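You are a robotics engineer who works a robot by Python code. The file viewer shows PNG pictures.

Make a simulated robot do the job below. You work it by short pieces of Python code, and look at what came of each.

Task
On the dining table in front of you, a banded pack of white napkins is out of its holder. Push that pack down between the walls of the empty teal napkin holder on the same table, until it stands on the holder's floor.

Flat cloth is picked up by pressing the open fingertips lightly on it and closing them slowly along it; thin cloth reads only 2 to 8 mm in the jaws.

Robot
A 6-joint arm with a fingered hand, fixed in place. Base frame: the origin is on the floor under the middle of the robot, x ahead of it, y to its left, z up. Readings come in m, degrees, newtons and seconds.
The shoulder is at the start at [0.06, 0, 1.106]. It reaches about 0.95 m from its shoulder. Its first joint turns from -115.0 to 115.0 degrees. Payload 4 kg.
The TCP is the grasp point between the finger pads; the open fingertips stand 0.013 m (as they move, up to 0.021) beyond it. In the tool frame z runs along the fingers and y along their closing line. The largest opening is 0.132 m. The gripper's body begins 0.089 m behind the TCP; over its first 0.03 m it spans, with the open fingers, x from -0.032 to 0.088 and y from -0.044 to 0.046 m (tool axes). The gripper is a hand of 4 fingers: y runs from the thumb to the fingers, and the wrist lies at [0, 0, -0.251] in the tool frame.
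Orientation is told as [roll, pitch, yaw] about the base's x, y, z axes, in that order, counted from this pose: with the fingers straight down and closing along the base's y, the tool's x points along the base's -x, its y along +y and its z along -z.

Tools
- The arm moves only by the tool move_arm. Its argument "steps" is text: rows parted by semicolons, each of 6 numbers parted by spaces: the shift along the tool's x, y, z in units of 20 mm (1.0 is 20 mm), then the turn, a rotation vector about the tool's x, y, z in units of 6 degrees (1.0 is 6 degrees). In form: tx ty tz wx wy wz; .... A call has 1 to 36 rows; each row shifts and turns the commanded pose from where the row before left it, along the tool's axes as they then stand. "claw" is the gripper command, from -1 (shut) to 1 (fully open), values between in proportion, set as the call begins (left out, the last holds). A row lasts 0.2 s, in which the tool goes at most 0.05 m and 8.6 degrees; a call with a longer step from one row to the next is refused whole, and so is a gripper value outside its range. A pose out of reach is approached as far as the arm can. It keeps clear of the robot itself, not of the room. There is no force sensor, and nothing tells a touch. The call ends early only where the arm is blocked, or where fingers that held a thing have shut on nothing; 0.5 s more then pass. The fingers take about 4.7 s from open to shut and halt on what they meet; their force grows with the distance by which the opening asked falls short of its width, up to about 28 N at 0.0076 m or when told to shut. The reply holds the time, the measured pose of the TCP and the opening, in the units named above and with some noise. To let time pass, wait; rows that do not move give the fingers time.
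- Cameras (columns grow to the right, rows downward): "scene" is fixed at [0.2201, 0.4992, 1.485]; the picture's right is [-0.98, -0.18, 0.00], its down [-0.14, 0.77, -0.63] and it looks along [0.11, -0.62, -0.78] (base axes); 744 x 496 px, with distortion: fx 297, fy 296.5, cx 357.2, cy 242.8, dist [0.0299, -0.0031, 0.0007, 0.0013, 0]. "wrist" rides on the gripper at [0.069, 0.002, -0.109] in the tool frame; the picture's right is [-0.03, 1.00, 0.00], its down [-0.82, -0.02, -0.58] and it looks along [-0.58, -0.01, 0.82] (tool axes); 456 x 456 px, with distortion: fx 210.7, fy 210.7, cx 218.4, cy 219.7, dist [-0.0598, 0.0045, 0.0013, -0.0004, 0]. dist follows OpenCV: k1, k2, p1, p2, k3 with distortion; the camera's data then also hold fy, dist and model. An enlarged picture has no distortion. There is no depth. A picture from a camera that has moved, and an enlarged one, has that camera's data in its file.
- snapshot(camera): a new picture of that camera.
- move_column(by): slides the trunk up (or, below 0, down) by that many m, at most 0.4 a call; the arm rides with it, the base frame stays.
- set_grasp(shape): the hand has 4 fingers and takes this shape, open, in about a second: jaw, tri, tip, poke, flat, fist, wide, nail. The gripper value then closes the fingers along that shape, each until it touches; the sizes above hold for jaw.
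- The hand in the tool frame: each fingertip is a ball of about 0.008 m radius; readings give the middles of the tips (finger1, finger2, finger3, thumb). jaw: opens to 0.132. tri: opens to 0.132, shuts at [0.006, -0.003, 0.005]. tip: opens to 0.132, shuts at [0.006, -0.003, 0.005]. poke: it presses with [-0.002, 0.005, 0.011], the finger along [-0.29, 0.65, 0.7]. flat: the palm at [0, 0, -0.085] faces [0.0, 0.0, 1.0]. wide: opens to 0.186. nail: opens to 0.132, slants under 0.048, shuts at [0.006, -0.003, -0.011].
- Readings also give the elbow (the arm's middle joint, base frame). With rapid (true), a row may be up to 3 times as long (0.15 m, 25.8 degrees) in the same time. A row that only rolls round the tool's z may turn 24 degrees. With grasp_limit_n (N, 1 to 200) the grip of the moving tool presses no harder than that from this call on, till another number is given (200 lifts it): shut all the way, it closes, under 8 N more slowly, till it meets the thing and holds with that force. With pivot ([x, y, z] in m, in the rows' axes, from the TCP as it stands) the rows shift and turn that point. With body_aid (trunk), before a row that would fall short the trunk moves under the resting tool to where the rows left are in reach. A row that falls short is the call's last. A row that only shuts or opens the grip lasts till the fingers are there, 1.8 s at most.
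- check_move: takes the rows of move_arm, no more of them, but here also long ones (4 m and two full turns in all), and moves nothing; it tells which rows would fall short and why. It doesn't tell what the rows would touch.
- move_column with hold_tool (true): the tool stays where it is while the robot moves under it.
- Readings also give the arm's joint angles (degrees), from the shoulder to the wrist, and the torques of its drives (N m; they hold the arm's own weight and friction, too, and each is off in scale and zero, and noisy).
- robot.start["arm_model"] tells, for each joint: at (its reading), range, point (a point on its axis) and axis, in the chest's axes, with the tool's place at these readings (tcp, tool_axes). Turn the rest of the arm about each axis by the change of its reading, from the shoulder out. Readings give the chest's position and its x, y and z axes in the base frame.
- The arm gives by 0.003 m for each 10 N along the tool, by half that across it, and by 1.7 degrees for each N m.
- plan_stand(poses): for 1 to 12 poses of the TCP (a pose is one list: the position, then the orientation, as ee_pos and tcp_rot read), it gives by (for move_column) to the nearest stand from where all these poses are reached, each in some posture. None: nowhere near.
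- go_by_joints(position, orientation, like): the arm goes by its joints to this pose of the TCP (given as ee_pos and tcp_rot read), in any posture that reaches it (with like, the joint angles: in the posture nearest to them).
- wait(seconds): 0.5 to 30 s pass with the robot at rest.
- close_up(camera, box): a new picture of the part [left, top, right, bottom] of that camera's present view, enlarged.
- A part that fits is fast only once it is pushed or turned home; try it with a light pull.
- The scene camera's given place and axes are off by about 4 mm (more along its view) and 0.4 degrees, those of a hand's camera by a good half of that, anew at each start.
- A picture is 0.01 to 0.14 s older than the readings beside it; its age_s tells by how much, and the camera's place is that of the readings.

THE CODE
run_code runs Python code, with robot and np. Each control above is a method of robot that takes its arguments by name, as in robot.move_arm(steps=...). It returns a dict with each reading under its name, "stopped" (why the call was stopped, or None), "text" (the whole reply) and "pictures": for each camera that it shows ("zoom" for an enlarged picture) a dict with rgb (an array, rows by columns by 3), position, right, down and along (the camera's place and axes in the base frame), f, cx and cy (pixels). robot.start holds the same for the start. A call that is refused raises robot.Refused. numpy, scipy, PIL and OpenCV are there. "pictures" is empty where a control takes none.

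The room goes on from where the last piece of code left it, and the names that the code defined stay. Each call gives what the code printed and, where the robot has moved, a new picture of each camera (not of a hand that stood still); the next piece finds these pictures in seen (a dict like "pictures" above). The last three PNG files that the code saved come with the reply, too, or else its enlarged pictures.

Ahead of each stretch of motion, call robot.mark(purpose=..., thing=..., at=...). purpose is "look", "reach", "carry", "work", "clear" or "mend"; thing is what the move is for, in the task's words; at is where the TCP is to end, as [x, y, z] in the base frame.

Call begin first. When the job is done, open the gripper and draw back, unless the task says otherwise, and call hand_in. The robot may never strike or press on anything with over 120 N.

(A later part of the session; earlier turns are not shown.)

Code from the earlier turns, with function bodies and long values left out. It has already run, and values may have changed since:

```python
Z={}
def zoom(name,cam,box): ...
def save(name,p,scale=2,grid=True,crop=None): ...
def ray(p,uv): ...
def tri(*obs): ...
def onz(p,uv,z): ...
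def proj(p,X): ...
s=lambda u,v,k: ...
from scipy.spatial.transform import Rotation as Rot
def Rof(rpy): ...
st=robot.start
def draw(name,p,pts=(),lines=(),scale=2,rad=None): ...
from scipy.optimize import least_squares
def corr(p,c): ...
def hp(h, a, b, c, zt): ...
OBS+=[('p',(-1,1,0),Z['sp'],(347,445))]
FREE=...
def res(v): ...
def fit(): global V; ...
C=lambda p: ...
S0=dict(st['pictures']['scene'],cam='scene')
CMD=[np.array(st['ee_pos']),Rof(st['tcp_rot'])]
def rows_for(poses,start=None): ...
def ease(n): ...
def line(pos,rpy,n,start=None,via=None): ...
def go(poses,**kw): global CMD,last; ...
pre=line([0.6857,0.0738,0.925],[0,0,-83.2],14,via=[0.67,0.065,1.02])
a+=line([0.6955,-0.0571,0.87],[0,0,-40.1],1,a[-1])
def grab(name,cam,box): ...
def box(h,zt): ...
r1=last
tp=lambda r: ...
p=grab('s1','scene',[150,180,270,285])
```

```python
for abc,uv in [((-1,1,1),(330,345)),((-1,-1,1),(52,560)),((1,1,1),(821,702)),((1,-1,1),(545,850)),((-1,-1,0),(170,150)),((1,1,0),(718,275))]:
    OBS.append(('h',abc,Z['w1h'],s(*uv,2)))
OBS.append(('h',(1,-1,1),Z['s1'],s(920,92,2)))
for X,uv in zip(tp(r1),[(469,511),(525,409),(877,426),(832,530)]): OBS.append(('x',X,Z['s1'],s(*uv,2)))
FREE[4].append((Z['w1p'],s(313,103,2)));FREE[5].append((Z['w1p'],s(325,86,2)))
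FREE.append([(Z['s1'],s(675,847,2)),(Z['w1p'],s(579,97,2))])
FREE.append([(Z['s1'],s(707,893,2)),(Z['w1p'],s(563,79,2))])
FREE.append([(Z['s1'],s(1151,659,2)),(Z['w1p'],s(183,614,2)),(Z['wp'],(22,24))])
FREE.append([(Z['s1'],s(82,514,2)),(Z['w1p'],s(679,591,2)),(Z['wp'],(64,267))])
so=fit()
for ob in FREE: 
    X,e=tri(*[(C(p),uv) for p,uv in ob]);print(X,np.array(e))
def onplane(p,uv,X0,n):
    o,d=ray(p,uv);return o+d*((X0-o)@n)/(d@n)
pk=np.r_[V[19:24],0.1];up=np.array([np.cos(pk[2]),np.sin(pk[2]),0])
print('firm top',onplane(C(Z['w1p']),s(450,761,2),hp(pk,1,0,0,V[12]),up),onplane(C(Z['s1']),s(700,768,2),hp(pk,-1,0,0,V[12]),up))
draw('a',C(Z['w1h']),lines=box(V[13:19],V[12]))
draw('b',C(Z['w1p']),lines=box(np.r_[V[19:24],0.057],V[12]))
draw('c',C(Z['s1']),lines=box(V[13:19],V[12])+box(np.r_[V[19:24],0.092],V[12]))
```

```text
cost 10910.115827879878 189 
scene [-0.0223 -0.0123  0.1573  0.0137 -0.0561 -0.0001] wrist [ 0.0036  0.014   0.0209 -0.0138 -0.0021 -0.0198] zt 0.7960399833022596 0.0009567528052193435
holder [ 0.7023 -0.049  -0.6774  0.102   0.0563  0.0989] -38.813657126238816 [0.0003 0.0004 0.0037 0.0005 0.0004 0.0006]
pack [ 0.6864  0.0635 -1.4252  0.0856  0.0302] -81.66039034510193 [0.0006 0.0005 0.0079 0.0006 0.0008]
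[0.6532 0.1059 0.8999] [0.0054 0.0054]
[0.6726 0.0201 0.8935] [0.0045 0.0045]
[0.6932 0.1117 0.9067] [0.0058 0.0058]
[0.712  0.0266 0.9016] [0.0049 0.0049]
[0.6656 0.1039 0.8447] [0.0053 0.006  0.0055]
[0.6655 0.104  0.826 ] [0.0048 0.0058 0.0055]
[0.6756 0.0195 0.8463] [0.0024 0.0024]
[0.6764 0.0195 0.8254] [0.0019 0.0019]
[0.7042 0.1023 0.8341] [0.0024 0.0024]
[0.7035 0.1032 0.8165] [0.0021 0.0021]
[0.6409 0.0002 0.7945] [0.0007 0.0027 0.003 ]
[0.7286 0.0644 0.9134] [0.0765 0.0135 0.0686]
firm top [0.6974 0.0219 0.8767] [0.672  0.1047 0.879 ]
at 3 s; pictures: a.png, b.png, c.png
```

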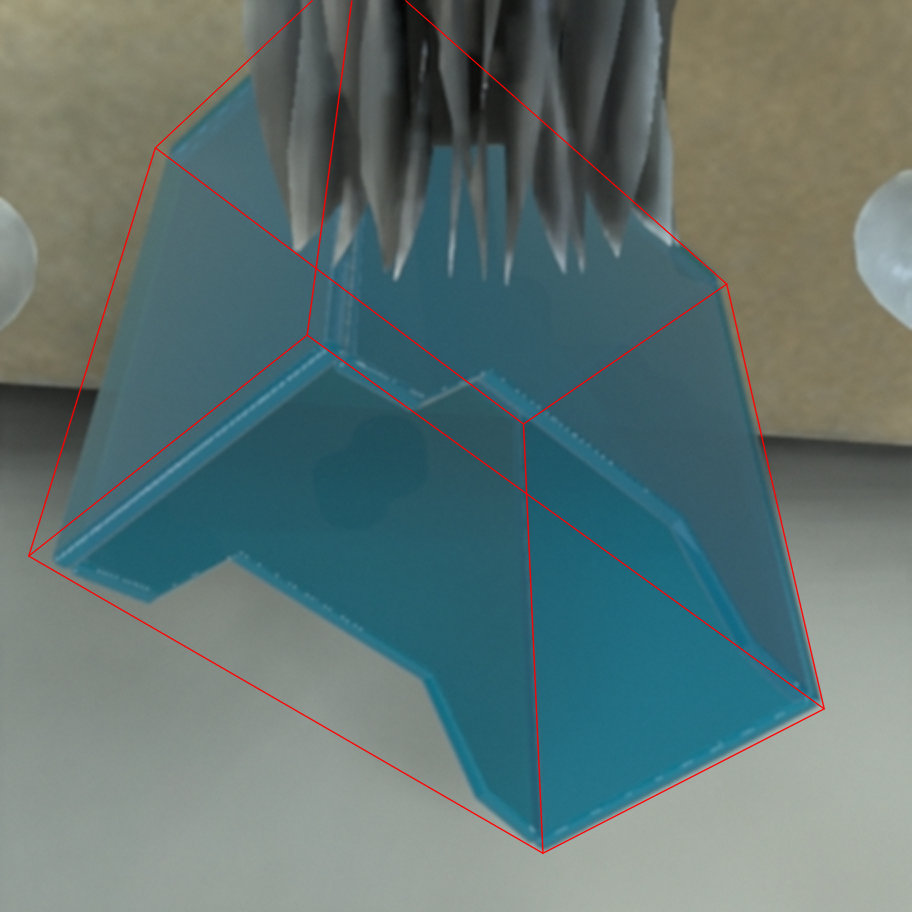

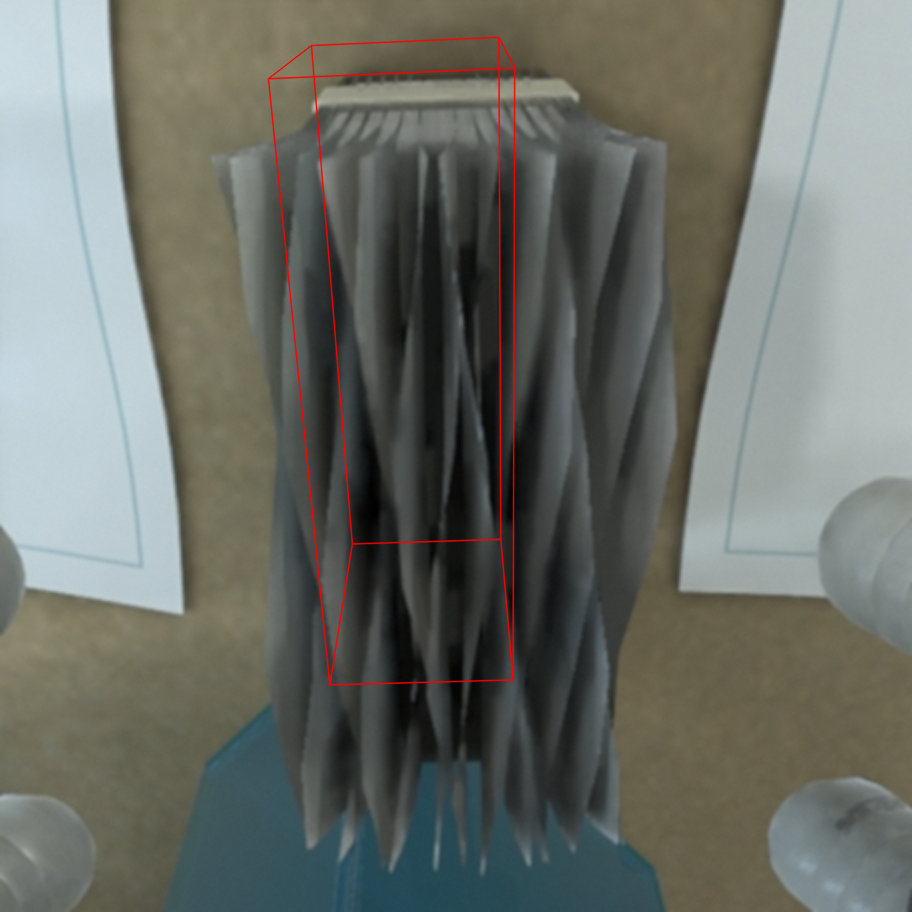

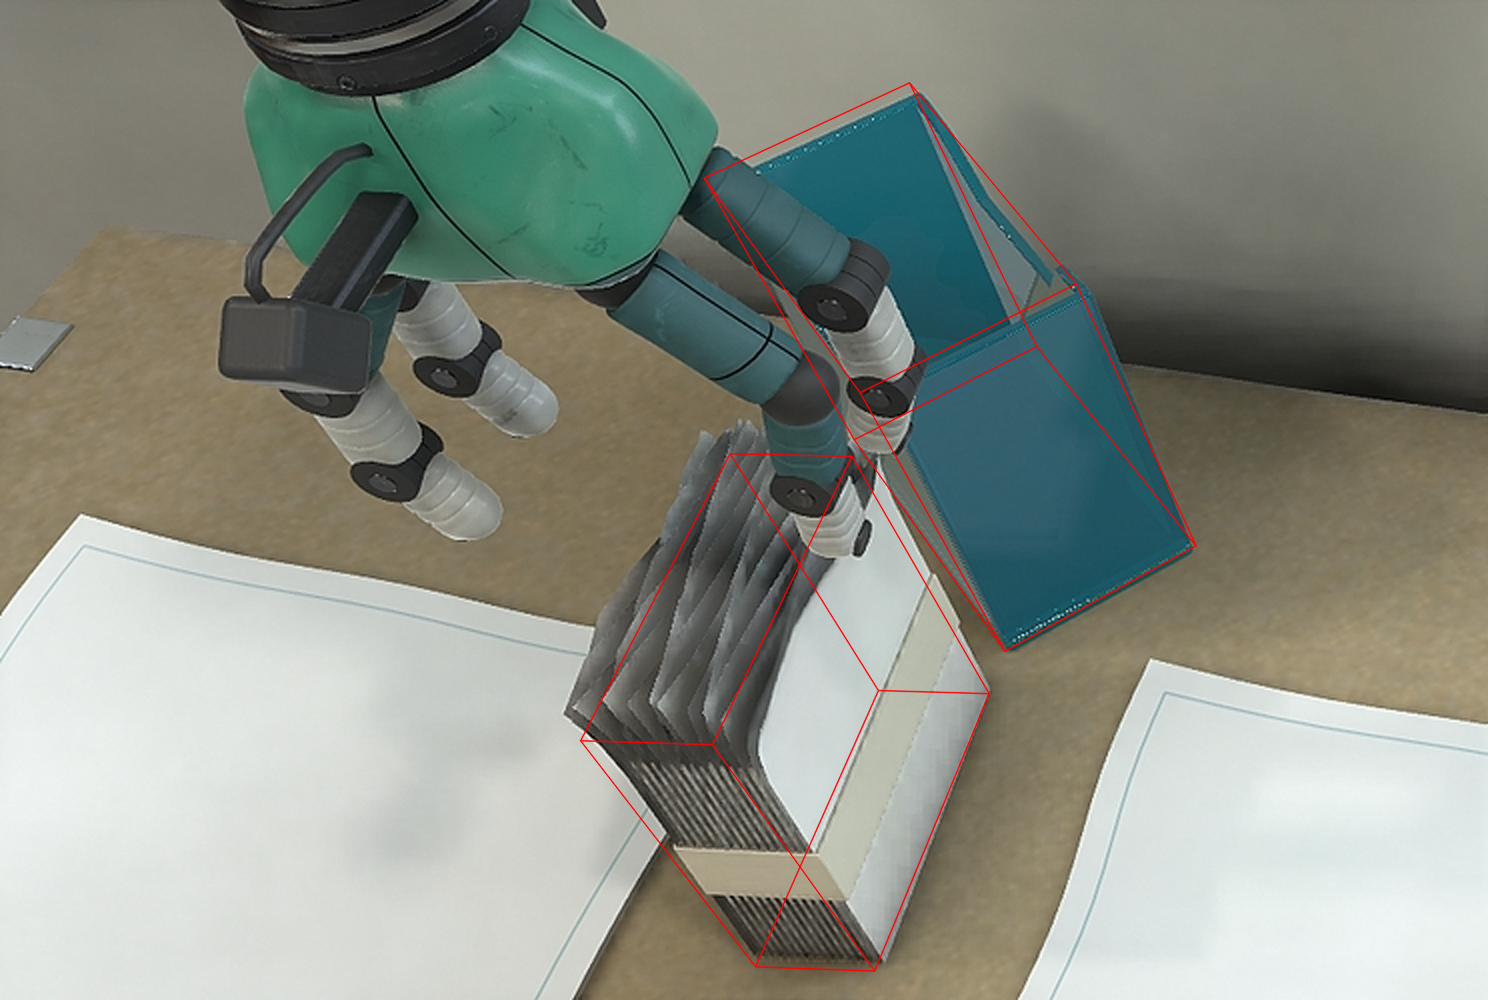

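```python
FREE[-1]=FREE[-1][1:]
so=fit()
for ob in FREE: 
    X,e=tri(*[(C(p),uv) for p,uv in ob]);print(X,np.array(e))
pk=np.r_[V[19:24],0.1];up=np.array([np.cos(pk[2]),np.sin(pk[2]),0])
print('firm top',onplane(C(Z['w1p']),s(450,761,2),hp(pk,1,0,0,V[12]),up),onplane(C(Z['s1']),s(700,768,2),hp(pk,-1,0,0,V[12]),up))
hh=V[13:19];uh=np.array([np.cos(hh[2]),np.sin(hh[2]),0]);wh=np.array([-uh[1],uh[0],0]);ch=hp(hh,0,0,0,V[12])
loc=lambda X:np.array([(X-ch)@uh,(X-ch)@wh,X[2]])
for uv in [(420,398),(487,372),(683,522),(752,640)]: print('notch+',loc(onplane(C(Z['w1h']),s(*uv,2),hp(hh,0,1,0,V[12]),wh)))
for uv in [(150,603),(235,560),(425,682),(476,798)]: print('notch-',loc(onplane(C(Z['w1h']),s(*uv,2),hp(hh,0,-1,0,V[12]),wh)))
for uv in [(338,370),(82,566),(537,832),(797,697)]: print('inner',loc(onz(C(Z['w1h']),s(*uv,2),V[12]+hh[5])))
draw('a',C(Z['w1h']),lines=box(V[13:19],V[12]))
draw('b',C(Z['w1p']),lines=box(np.r_[V[19:24],0.057],V[12]))
draw('c',C(Z['s1']),lines=box(V[13:19],V[12])+box(np.r_[V[19:24],0.092],V[12]))
```

```text
cost 10.162206927642004 186 
scene [ 0.0033 -0.0013 -0.002  -0.0019  0.0042 -0.001 ] wrist [-0.0006  0.0014 -0.0011 -0.0009 -0.0023 -0.002 ] zt 0.7538320642211761 0.0010814533071670839
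holder [ 0.6995 -0.059  -0.6959  0.1178  0.0666  0.1228] -39.872826554789945 [0.0003 0.0004 0.0033 0.0006 0.0004 0.0006]
pack [ 0.689   0.0735 -1.4506  0.103   0.0394] -83.11535424676114 [0.0006 0.0005 0.0066 0.0007 0.0008]
[0.6581 0.1214 0.8699] [0.0005 0.0005]
[0.673  0.0196 0.8687] [0.0005 0.0005]
[0.7074 0.1279 0.8762] [0.0002 0.0002]
[0.7219 0.0261 0.875 ] [0.0001 0.0001]
[0.6623 0.1224 0.8126] [0.0005 0.0002 0.0005]
[0.662  0.1228 0.7896] [0.0001 0.0002 0.    ]
[0.6754 0.0193 0.8117] [0.0001 0.0001]
[0.6759 0.0196 0.7861] [0.0001 0.0001]
[0.7043 0.1267 0.8115] [0.0002 0.0002]
[0.7036 0.1276 0.7889] [0.0002 0.0002]
[0.6282 0.0005 0.7557] [0.0002 0.0001 0.0002]
[0.7536 0.0189 0.7561] [0.0001 0.0001]
firm top [0.6938 0.0222 0.8487] [0.6803 0.1243 0.853 ]
notch+ [-0.041   0.0333  0.8742]
notch+ [-0.0259  0.0333  0.8565]
notch+ [0.0247 0.0333 0.8563]
notch+ [0.0399 0.0333 0.8735]
notch- [-0.0396 -0.0333  0.8735]
notch- [-0.0237 -0.0333  0.8543]
notch- [ 0.0258 -0.0333  0.8549]
notch- [ 0.0399 -0.0333  0.8739]
inner [-0.0548  0.0304  0.8767]
inner [-0.0552 -0.0305  0.8767]
inner [ 0.0532 -0.0298  0.8767]
inner [0.0544 0.0314 0.8767]
at 3 s; pictures: a.png, b.png, c.png
```

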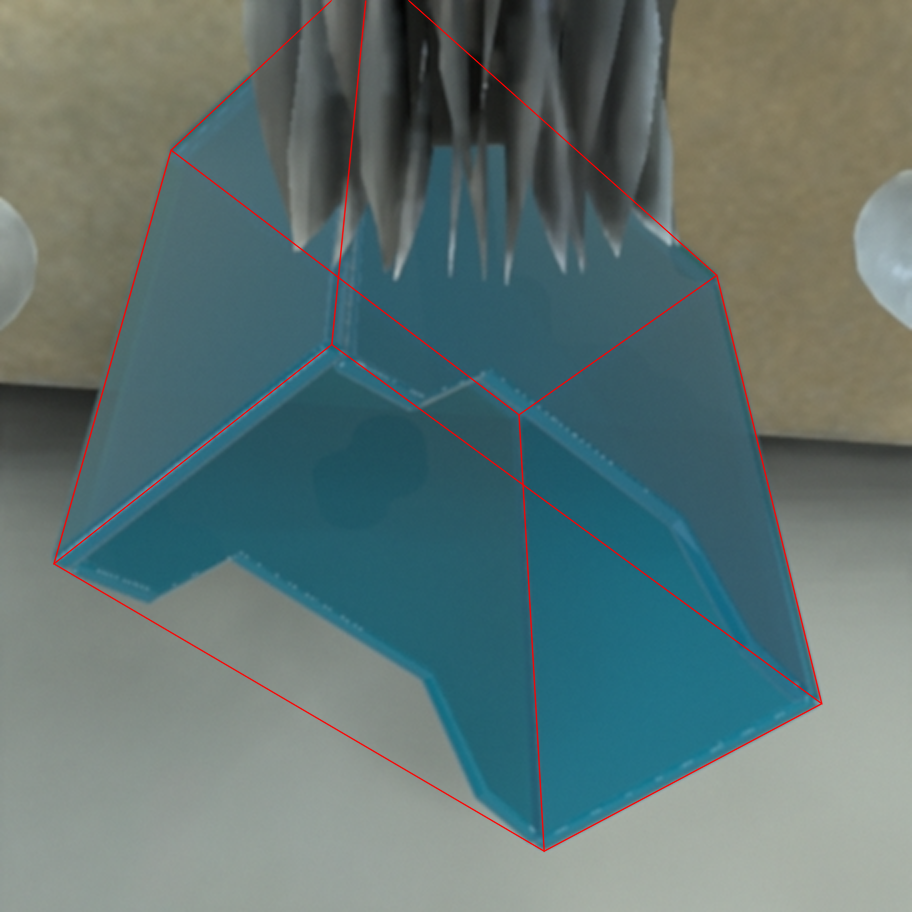

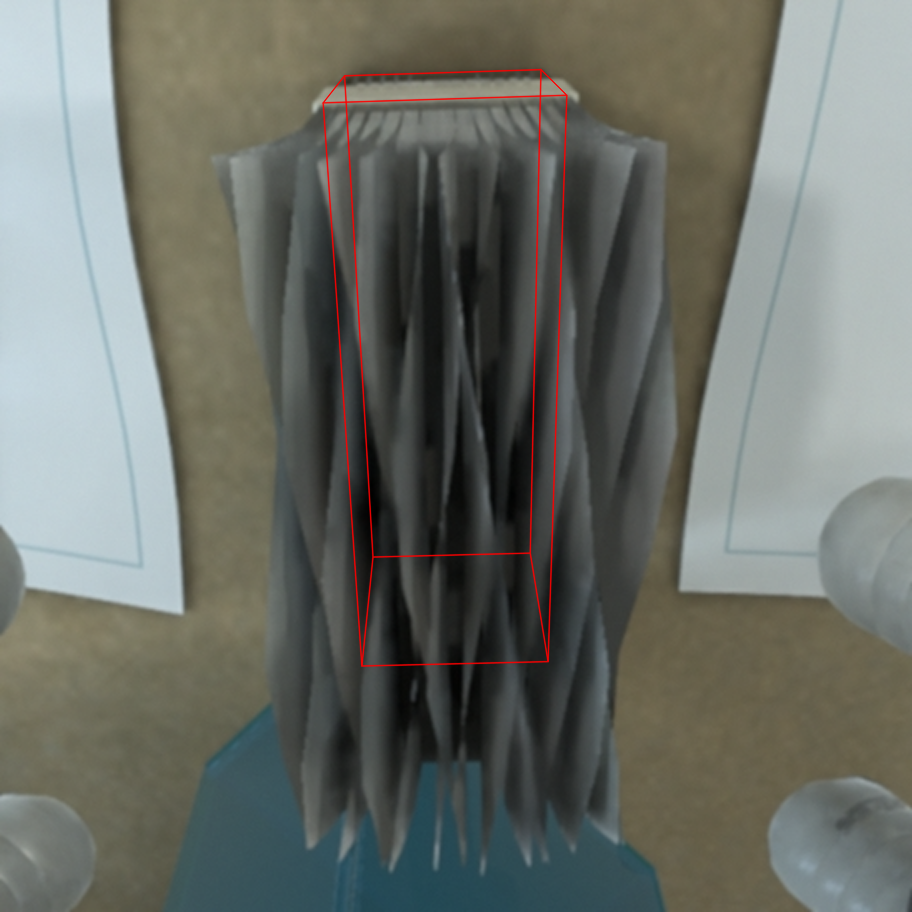

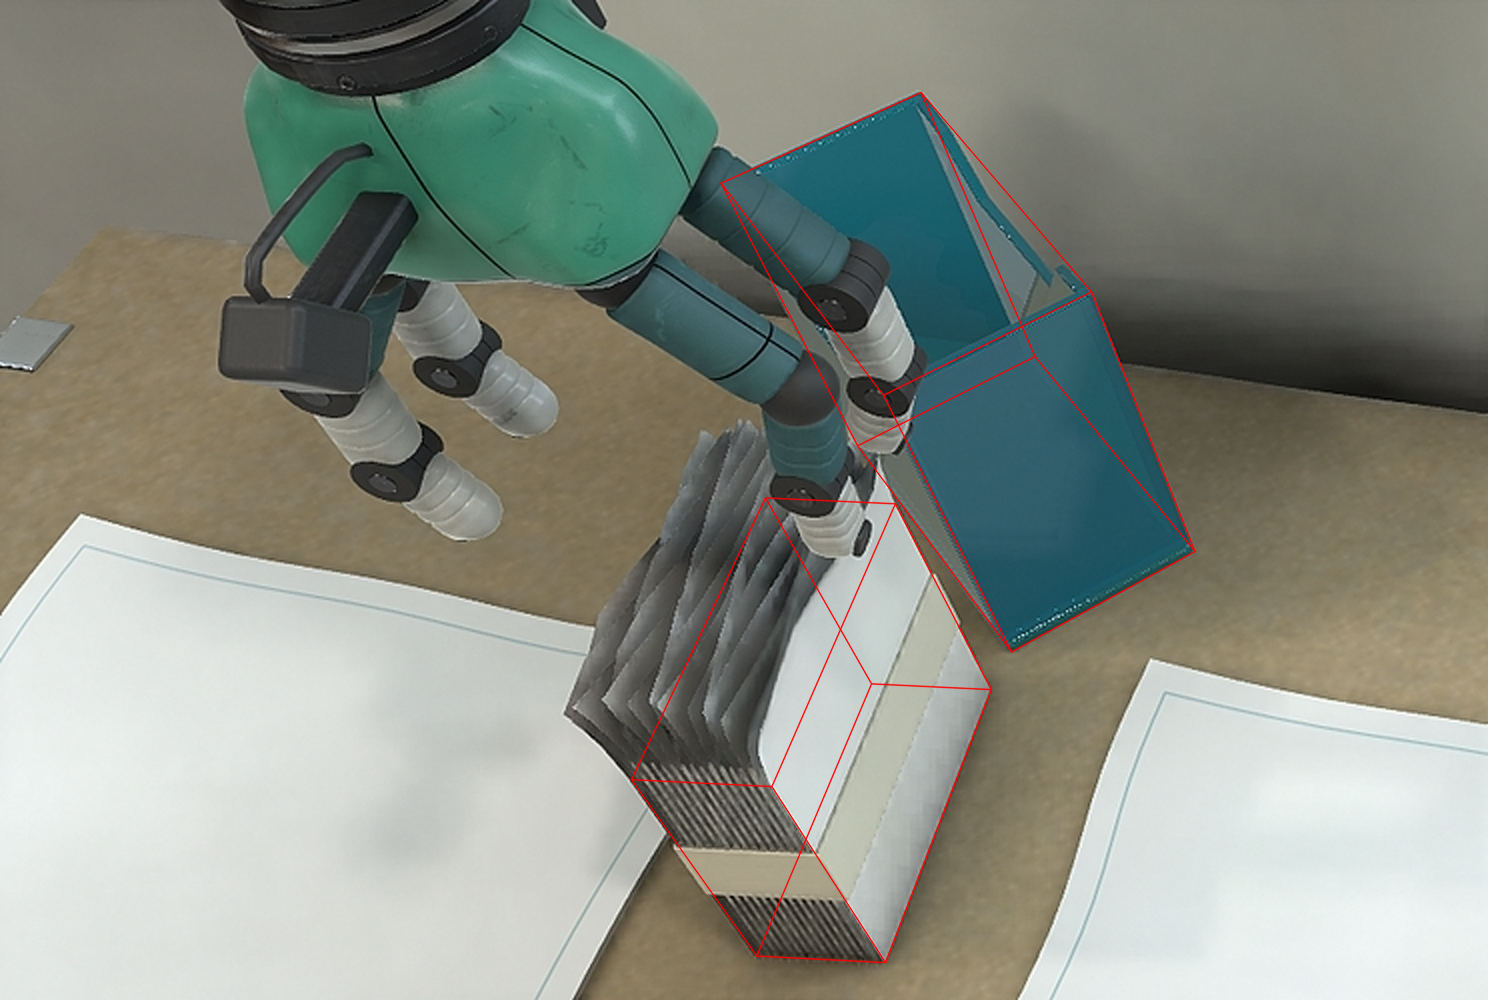

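```python
for uv in [(307,850),(341,861),(391,872),(436,869),(483,876),(531,866),(574,852),(618,842)]: print(onplane(C(Z['w1p']),s(*uv,2),hp(pk,1,0,0,V[12]),up))
cl=lambda w:2*w/0.132-1
robot.mark(purpose='reach',thing='banded pack of white napkins',at=[0.6893,0.0735,0.8675])
r=go(line([0.6893,0.0735,0.8675],[0,0,-83.1],6,via=[0.6893,0.0735,0.91]),claw=cl(0.070))
r2=go([tuple(CMD)]*8,claw=cl(0.028),grasp_limit_n=12)
p=grab('s2','scene',[150,180,270,285]);save('a',p,2)
p=grab('w2','wrist',[110,70,340,300]);save('b',p,2)
```

```text
[0.6696 0.0193 0.8752]
[0.6755 0.02   0.8784]
[0.6839 0.021  0.8817]
[0.6912 0.0219 0.8811]
[0.6987 0.0228 0.8832]
[0.7066 0.0237 0.8808]
[0.7139 0.0246 0.8773]
[0.7215 0.0255 0.8748]
clock: 5.0
ee_pos: [0.6893, 0.0732, 0.8686]
tcp_rot: [0.1, -0.2, -83.1]
opening: 0.0698
shape: jaw
fingertips: [[0.0182, 0.0426, 0.005], [-0.0175, 0.042, 0.0052], [-0.0183, -0.0433, 0.0049], [0.018, -0.0429, 0.005]]
joint angles: [-6.7, 62.4, 0.0, 60.9, -0.2, 56.7, -0.1]
joint torques: [-0.31, -25.64, -0.31, -6.09, 0.14, -0.04, 0.05]
elbow: [0.4188, 0.0433, 1.2535]
joints allow a turn about the tool's z of: [170.0, -170.0]
trunk travel left (down, up): [-0.813, 0.177]
chest position: [0.0014, -0.001, 1.1056]
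chest axes: [[1.0, 0.0, -0.0001], [0.0, 1.0, 0.0], [0.0001, 0.0, 1.0]]
cmd [0.6893 0.0735 0.8675]
clock: 7.3
ee_pos: [0.6893, 0.0733, 0.8688]
tcp_rot: [0.1, -0.2, -83.1]
opening: 0.0319
shape: jaw
fingertips: [[0.0181, 0.0277, 0.005], [-0.0184, 0.0079, -0.0008], [-0.0181, -0.0077, -0.0009], [0.0178, -0.0266, 0.0048]]
joint angles: [-6.7, 62.3, 0.0, 60.9, -0.2, 56.6, -0.1]
joint torques: [0.11, -25.66, -0.11, -6.68, 0.15, 0.08, 0.01]
elbow: [0.4188, 0.0433, 1.2535]
joints allow a turn about the tool's z of: [170.0, -170.0]
trunk travel left (down, up): [-0.813, 0.177]
chest position: [0.0013, -0.001, 1.1056]
chest axes: [[1.0, 0.0, 0.0], [0.0, 1.0, 0.0], [0.0, 0.0, 1.0]]
cmd [0.6893 0.0735 0.8675]
s2 (500, 744, 3) 1416.0 1068.0 299.2
w2 (456, 456, 3) 395.9 214.0 299.4
at 7 s; pictures: scene, wrist, a.png, b.png
```

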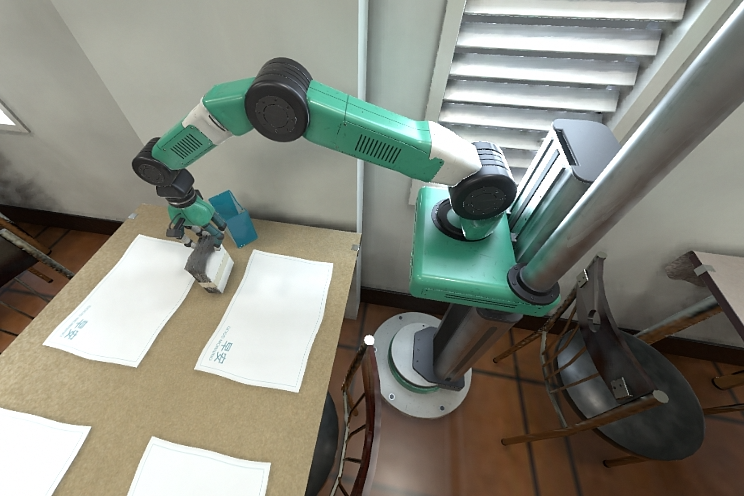

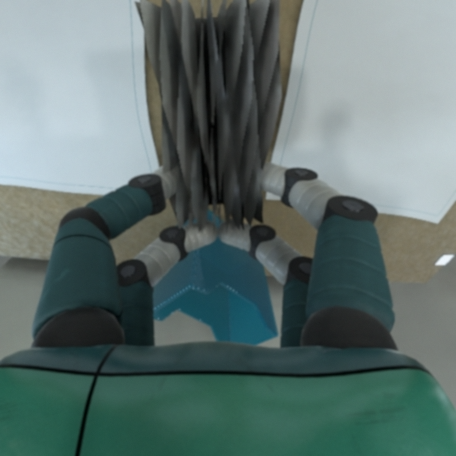

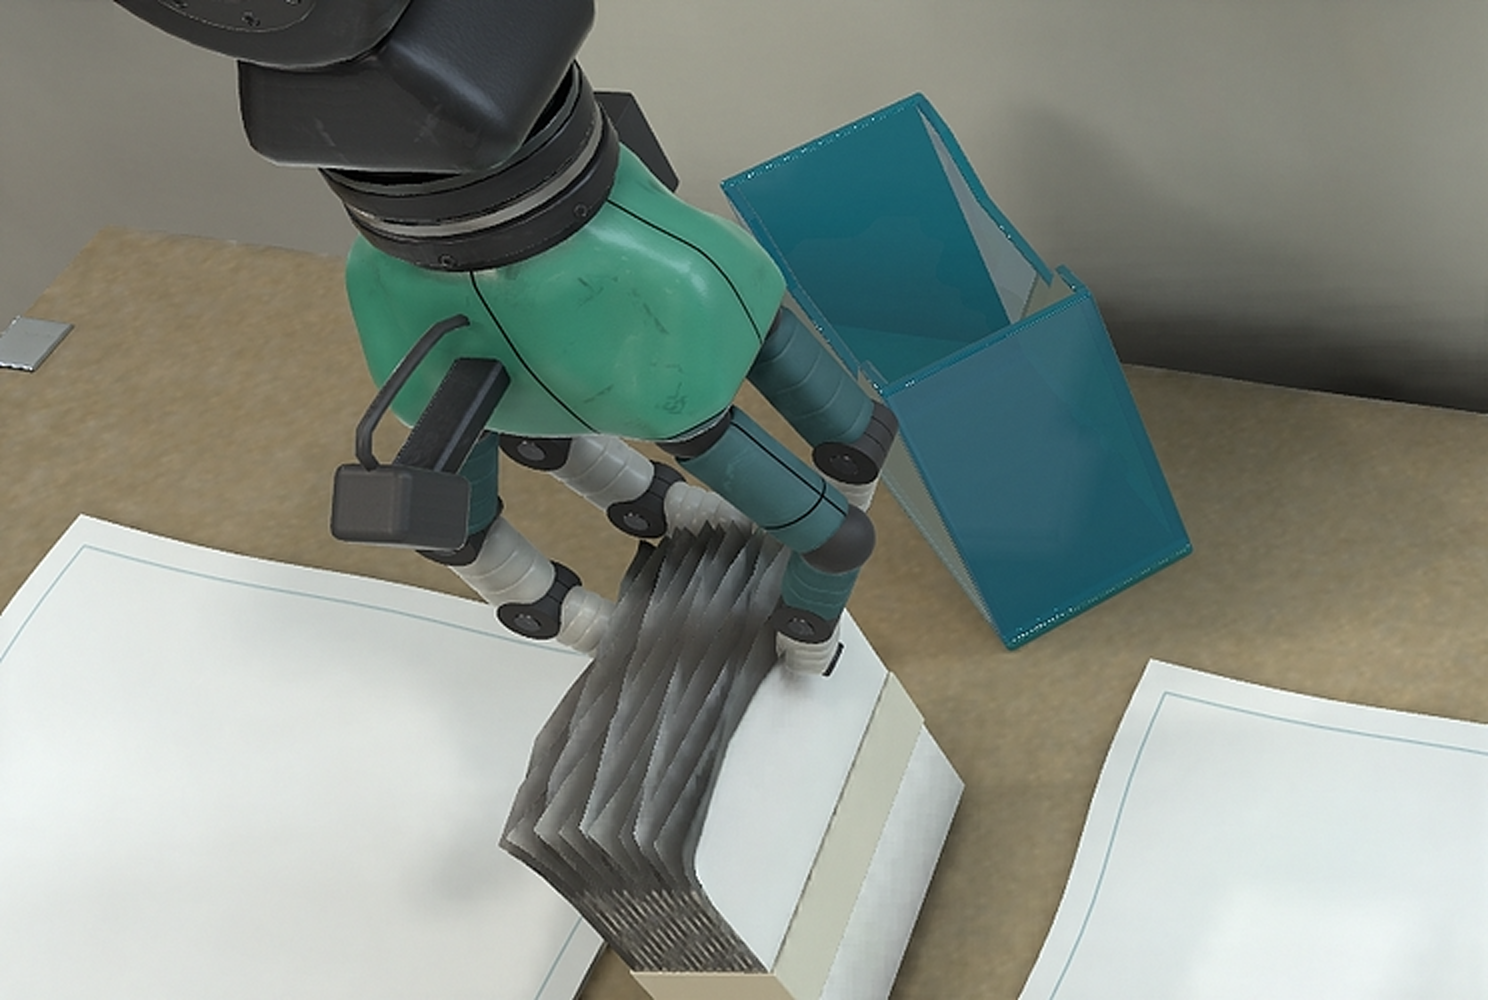

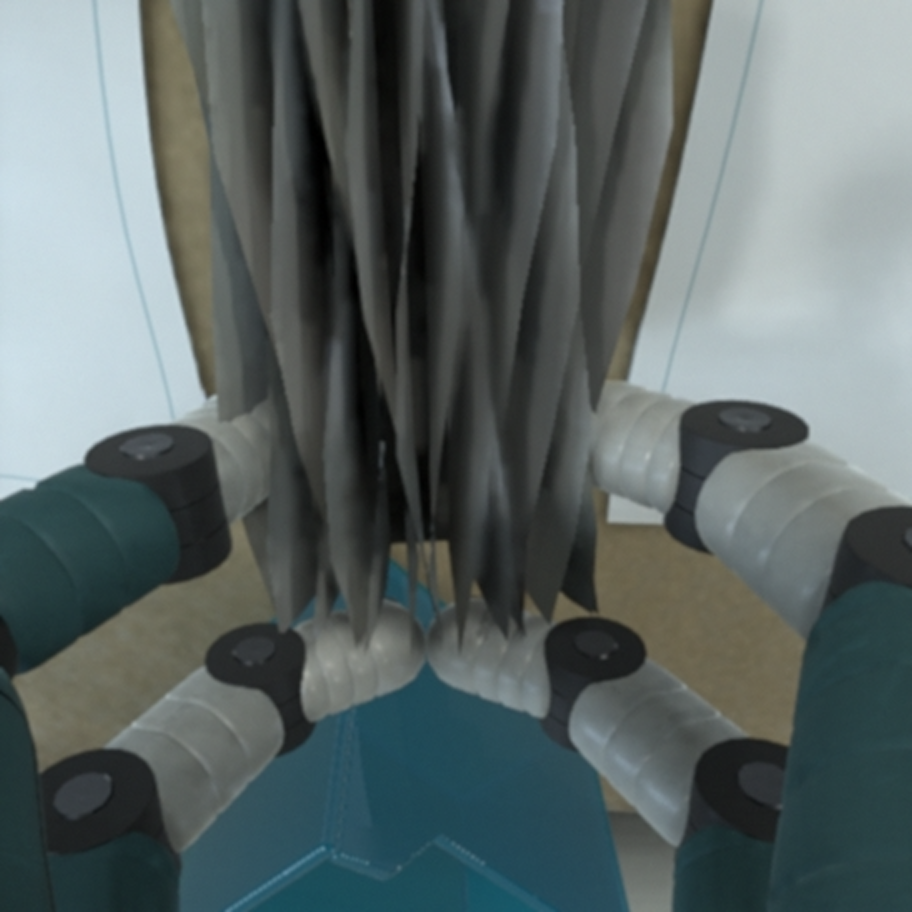

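```python
p=grab('s3','scene',[165,215,255,305]);save('a',p,2)
draw('b',C(p),tp(r2),lines=box(np.r_[V[19:24],0.097],V[12]),rad=0.008)
w=robot.snapshot(camera='wrist');print(w['text'])
W2=dict(w['pictures']['wrist'],cam='wrist');save('c',W2,2)
```

```text
s3 (500, 744, 3) 1655.4 1186.3 154.7
taken
at 7 s; pictures: a.png, b.png, c.png
```

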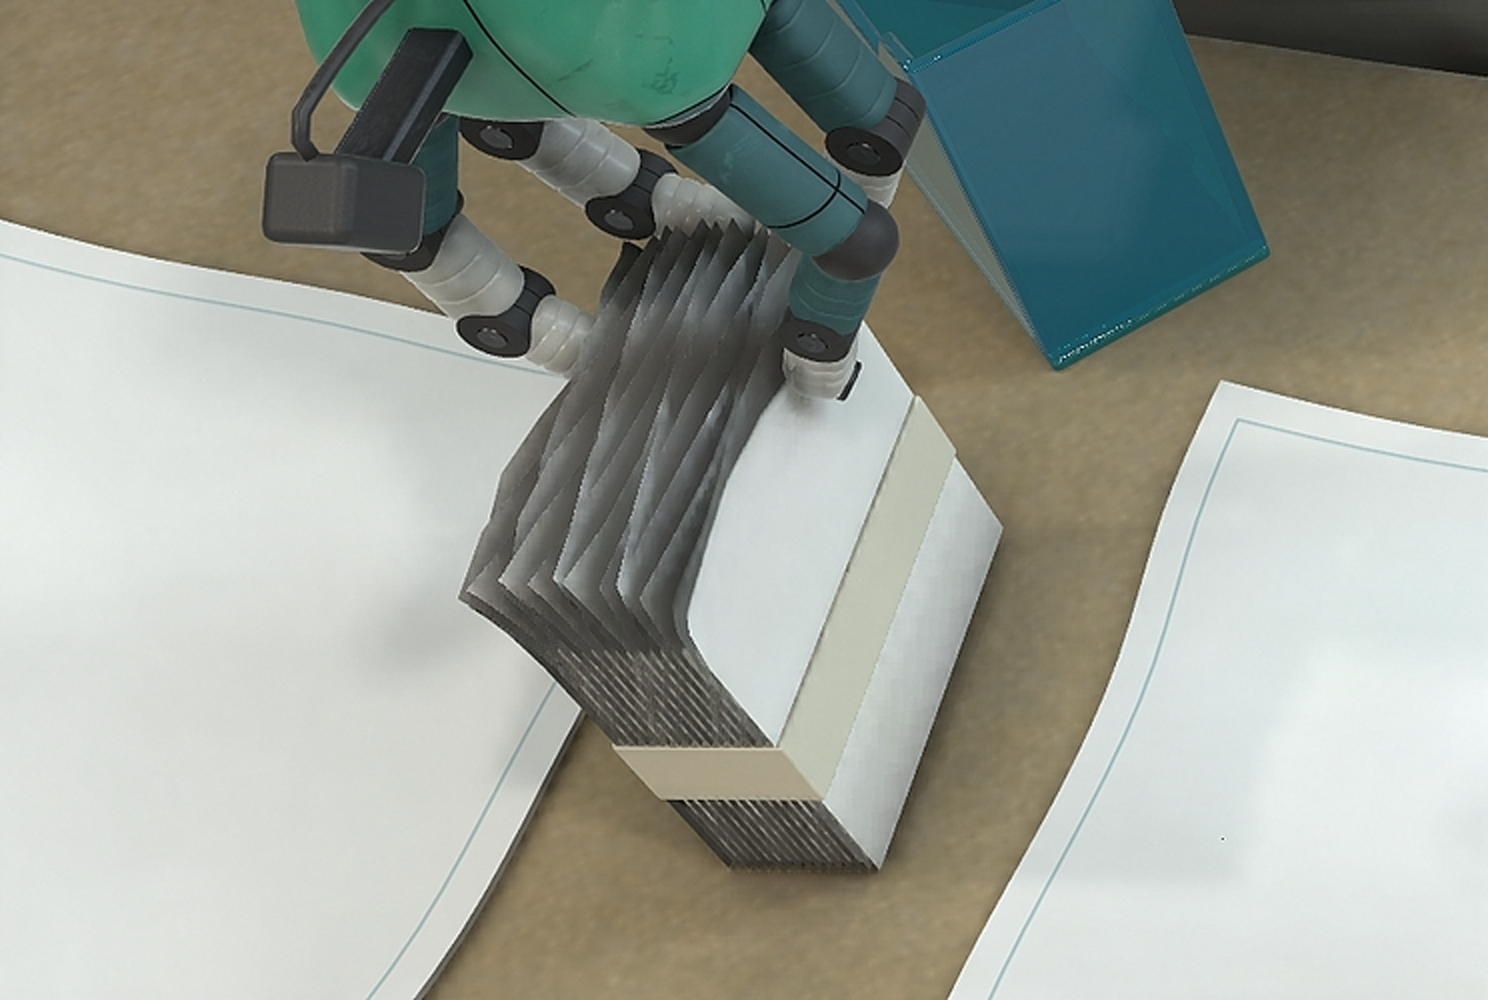

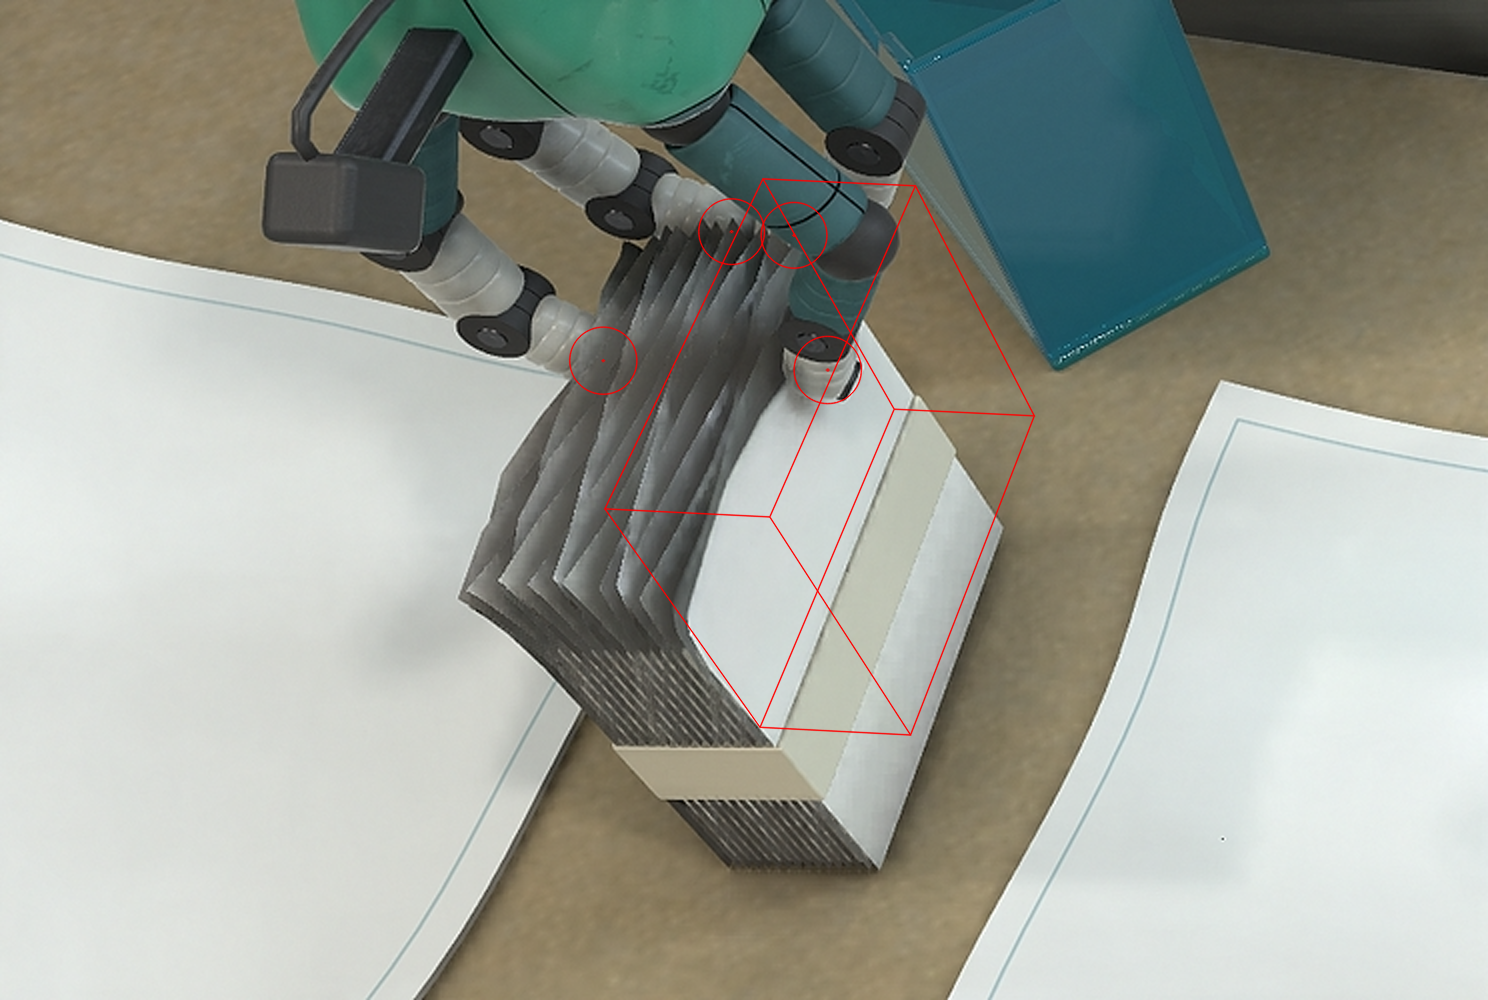

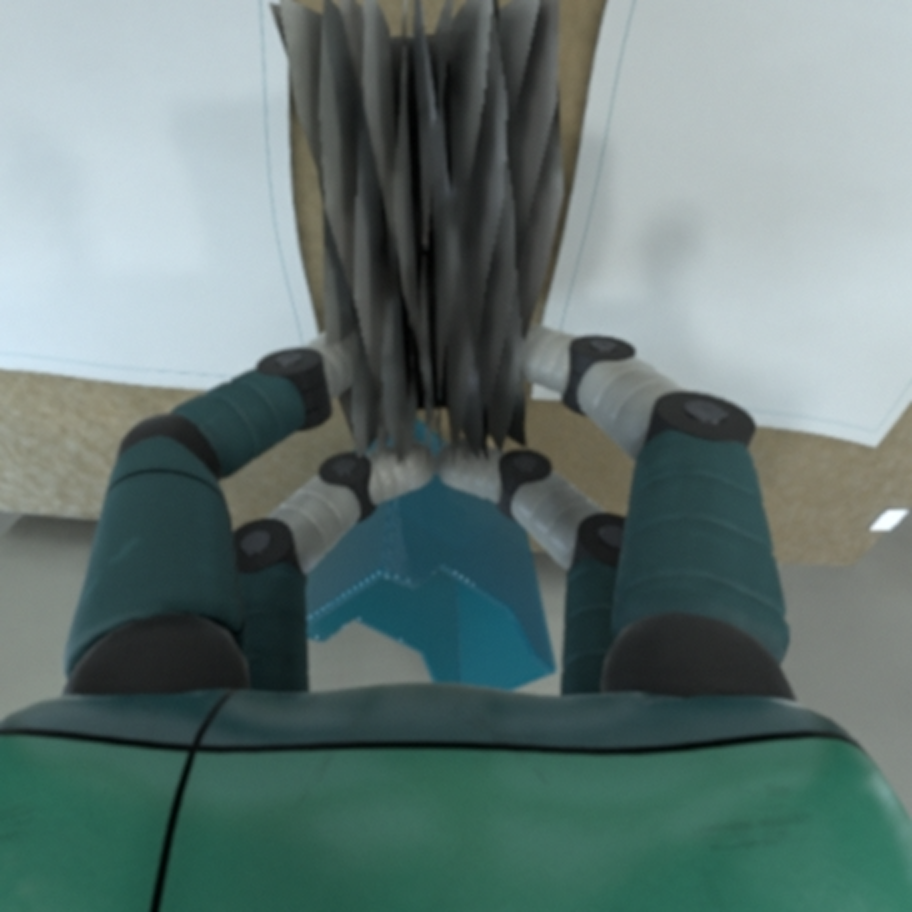

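```python
F3=[tri(*[(C(p),uv) for p,uv in ob])[0] for ob in FREE]
zt=V[12];cp=hp(pk,0,0,0,zt);Rp=Rot.from_euler('z',pk[2]).as_matrix()
tl=lambda X:Rp.T@(np.array(X)-cp)
M=dict(bN=tl(hp(pk,-1,-1,0,zt)),bF=tl(hp(pk,1,-1,0,zt)),bX=tl(hp(pk,-1,1,0,zt)),tN=tl(F3[0]),tF=tl(F3[1]),tXN=tl(F3[2]),tXF=tl(F3[3]),btN=tl(F3[4]),bbN=tl(F3[5]),btF=tl(F3[6]),bbF=tl(F3[7]),btX=tl(F3[8]),bbX=tl(F3[9]),s0=tl([0.6696,0.0193,0.8752]),s2=tl([0.6839,0.021,0.8817]),s4=tl([0.6987,0.0228,0.8832]),s6=tl([0.7139,0.0246,0.8773]))
def fitpack(obs,c0,yaw0):
    def f(v):
        R=Rot.from_euler('xyz',v[3:]).as_matrix();r=[]
        for n,p,uv in obs:
            o,d=ray(C(p),s(*uv,2));r+=list(np.cross(v[:3]+R@M[n]-o,d)/0.0005)
        return np.array(r)
    so=least_squares(f,np.r_[c0,0,0,np.radians(yaw0)],x_scale=0.01)
    sd=np.sqrt(np.diag(np.linalg.inv(so.jac.T@so.jac)))
    print('pack',so.x[:3],np.degrees(so.x[3:]),'sd',sd[:3],np.degrees(sd[3:]),'res mm',np.linalg.norm(so.fun.reshape(-1,3),axis=1)*.5)
    return so.x[:3],Rot.from_euler('xyz',so.x[3:]).as_matrix()
q=Z['s3'];w=Z['w2']
c2,R2=fitpack([('bN',q,(878,871)),('bF',q,(1003,527)),('bX',q,(730,868)),('btN',q,(778,748)),('bbN',q,(824,799)),('btF',q,(917,396)),('bbF',q,(956,455)),('btX',q,(613,745)),('bbX',q,(663,797)),('tXN',q,(459,597)),('tXF',q,(624,242)),('tXF',w,(597,611)),('s0',w,(284,632)),('s2',w,(362,650)),('s4',w,(461,655)),('s6',w,(549,620))],cp,-83)
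top=c2+R2@[0,0,0.108];print(top,Rof(r2['tcp_rot']).T@(top-r2['ee_pos']))
for uv in [(878,871),(1003,527),(730,868)]: print(onz(C(q),s(*uv,2),zt))
```

```text
pack [0.6793 0.1116 0.7536] [ -3.257   -0.9561 -82.609 ] sd [0.0005 0.0005 0.0006] [0.2378 0.2182 0.2227] res mm [0.6394 0.2391 0.6008 0.9135 0.3989 0.7746 0.4053 0.5423 1.0702 0.9029
 0.6012 0.5385 1.0151 1.0898 0.1741 1.3147]
[0.6852 0.1141 0.8614] [0.0411 0.0008 0.0072]
[0.6534 0.1607 0.7538]
[0.6678 0.0568 0.7538]
[0.6901 0.1665 0.7538]
at 7 s; pictures: none, as the robot has not moved
```

```python
robot.mark(purpose='mend',thing='banded pack of white napkins',at=[0.679,0.1116,0.8665])
ty=CMD[1][:,1]
r=go(line(CMD[0]-0.005*ty,[0,0,-83.1],7),claw=cl(0.072))
ft=np.array(r['fingertips'])
if np.abs(ft[:,1]).min()>0.037:
    r3=go(line([0.679,0.1116,0.8665],[0,0,-82.4],5))
p=grab('s4','scene',[165,215,255,305]);save('a',p,2)
p=grab('w4','wrist',[110,70,340,300]);save('b',p,2)
```

```text
clock: 9.8
ee_pos: [0.6841, 0.0727, 0.8679]
tcp_rot: [0.1, -0.2, -83.1]
opening: 0.0724
shape: jaw
fingertips: [[0.0174, 0.0448, 0.0061], [-0.0185, 0.0442, 0.0045], [-0.0185, -0.0443, 0.0048], [0.0178, -0.044, 0.0051]]
joint angles: [-6.7, 61.7, 0.0, 62.9, -0.2, 55.3, 0.0]
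joint torques: [0.12, -25.21, 0.44, -6.48, 0.07, 0.0, 0.06]
elbow: [0.4181, 0.0412, 1.2555]
joints allow a turn about the tool's z of: [170.0, -170.0]
trunk travel left (down, up): [-0.813, 0.177]
chest position: [0.0012, -0.001, 1.1056]
chest axes: [[1.0, 0.0, 0.0001], [0.0, 1.0, -0.0001], [-0.0001, 0.0001, 1.0]]
cmd [0.6843 0.0729 0.8675]
clock: 11.1
ee_pos: [0.6793, 0.1109, 0.8664]
tcp_rot: [0.0, -0.4, -82.5]
opening: 0.0724
shape: jaw
fingertips: [[0.0174, 0.0448, 0.0061], [-0.0185, 0.0442, 0.0045], [-0.0185, -0.0443, 0.0048], [0.0178, -0.044, 0.0051]]
joint angles: [-10.3, 61.7, 0.0, 62.9, -0.3, 55.2, 3.0]
joint torques: [0.24, -25.01, -0.4, -5.86, 0.23, 0.0, -0.04]
elbow: [0.4147, 0.0627, 1.2568]
joints allow a turn about the tool's z of: [170.0, -170.0]
trunk travel left (down, up): [-0.813, 0.177]
chest position: [0.0013, -0.0009, 1.1056]
chest axes: [[1.0, 0.0, 0.0], [0.0, 1.0, -0.0002], [0.0, 0.0002, 1.0]]
cmd [0.679  0.1116 0.8665]
s4 (500, 744, 3) 1655.4 1186.3 154.7
w4 (456, 456, 3) 395.9 214.0 299.4
at 11 s; pictures: scene, wrist, a.png, b.png
```

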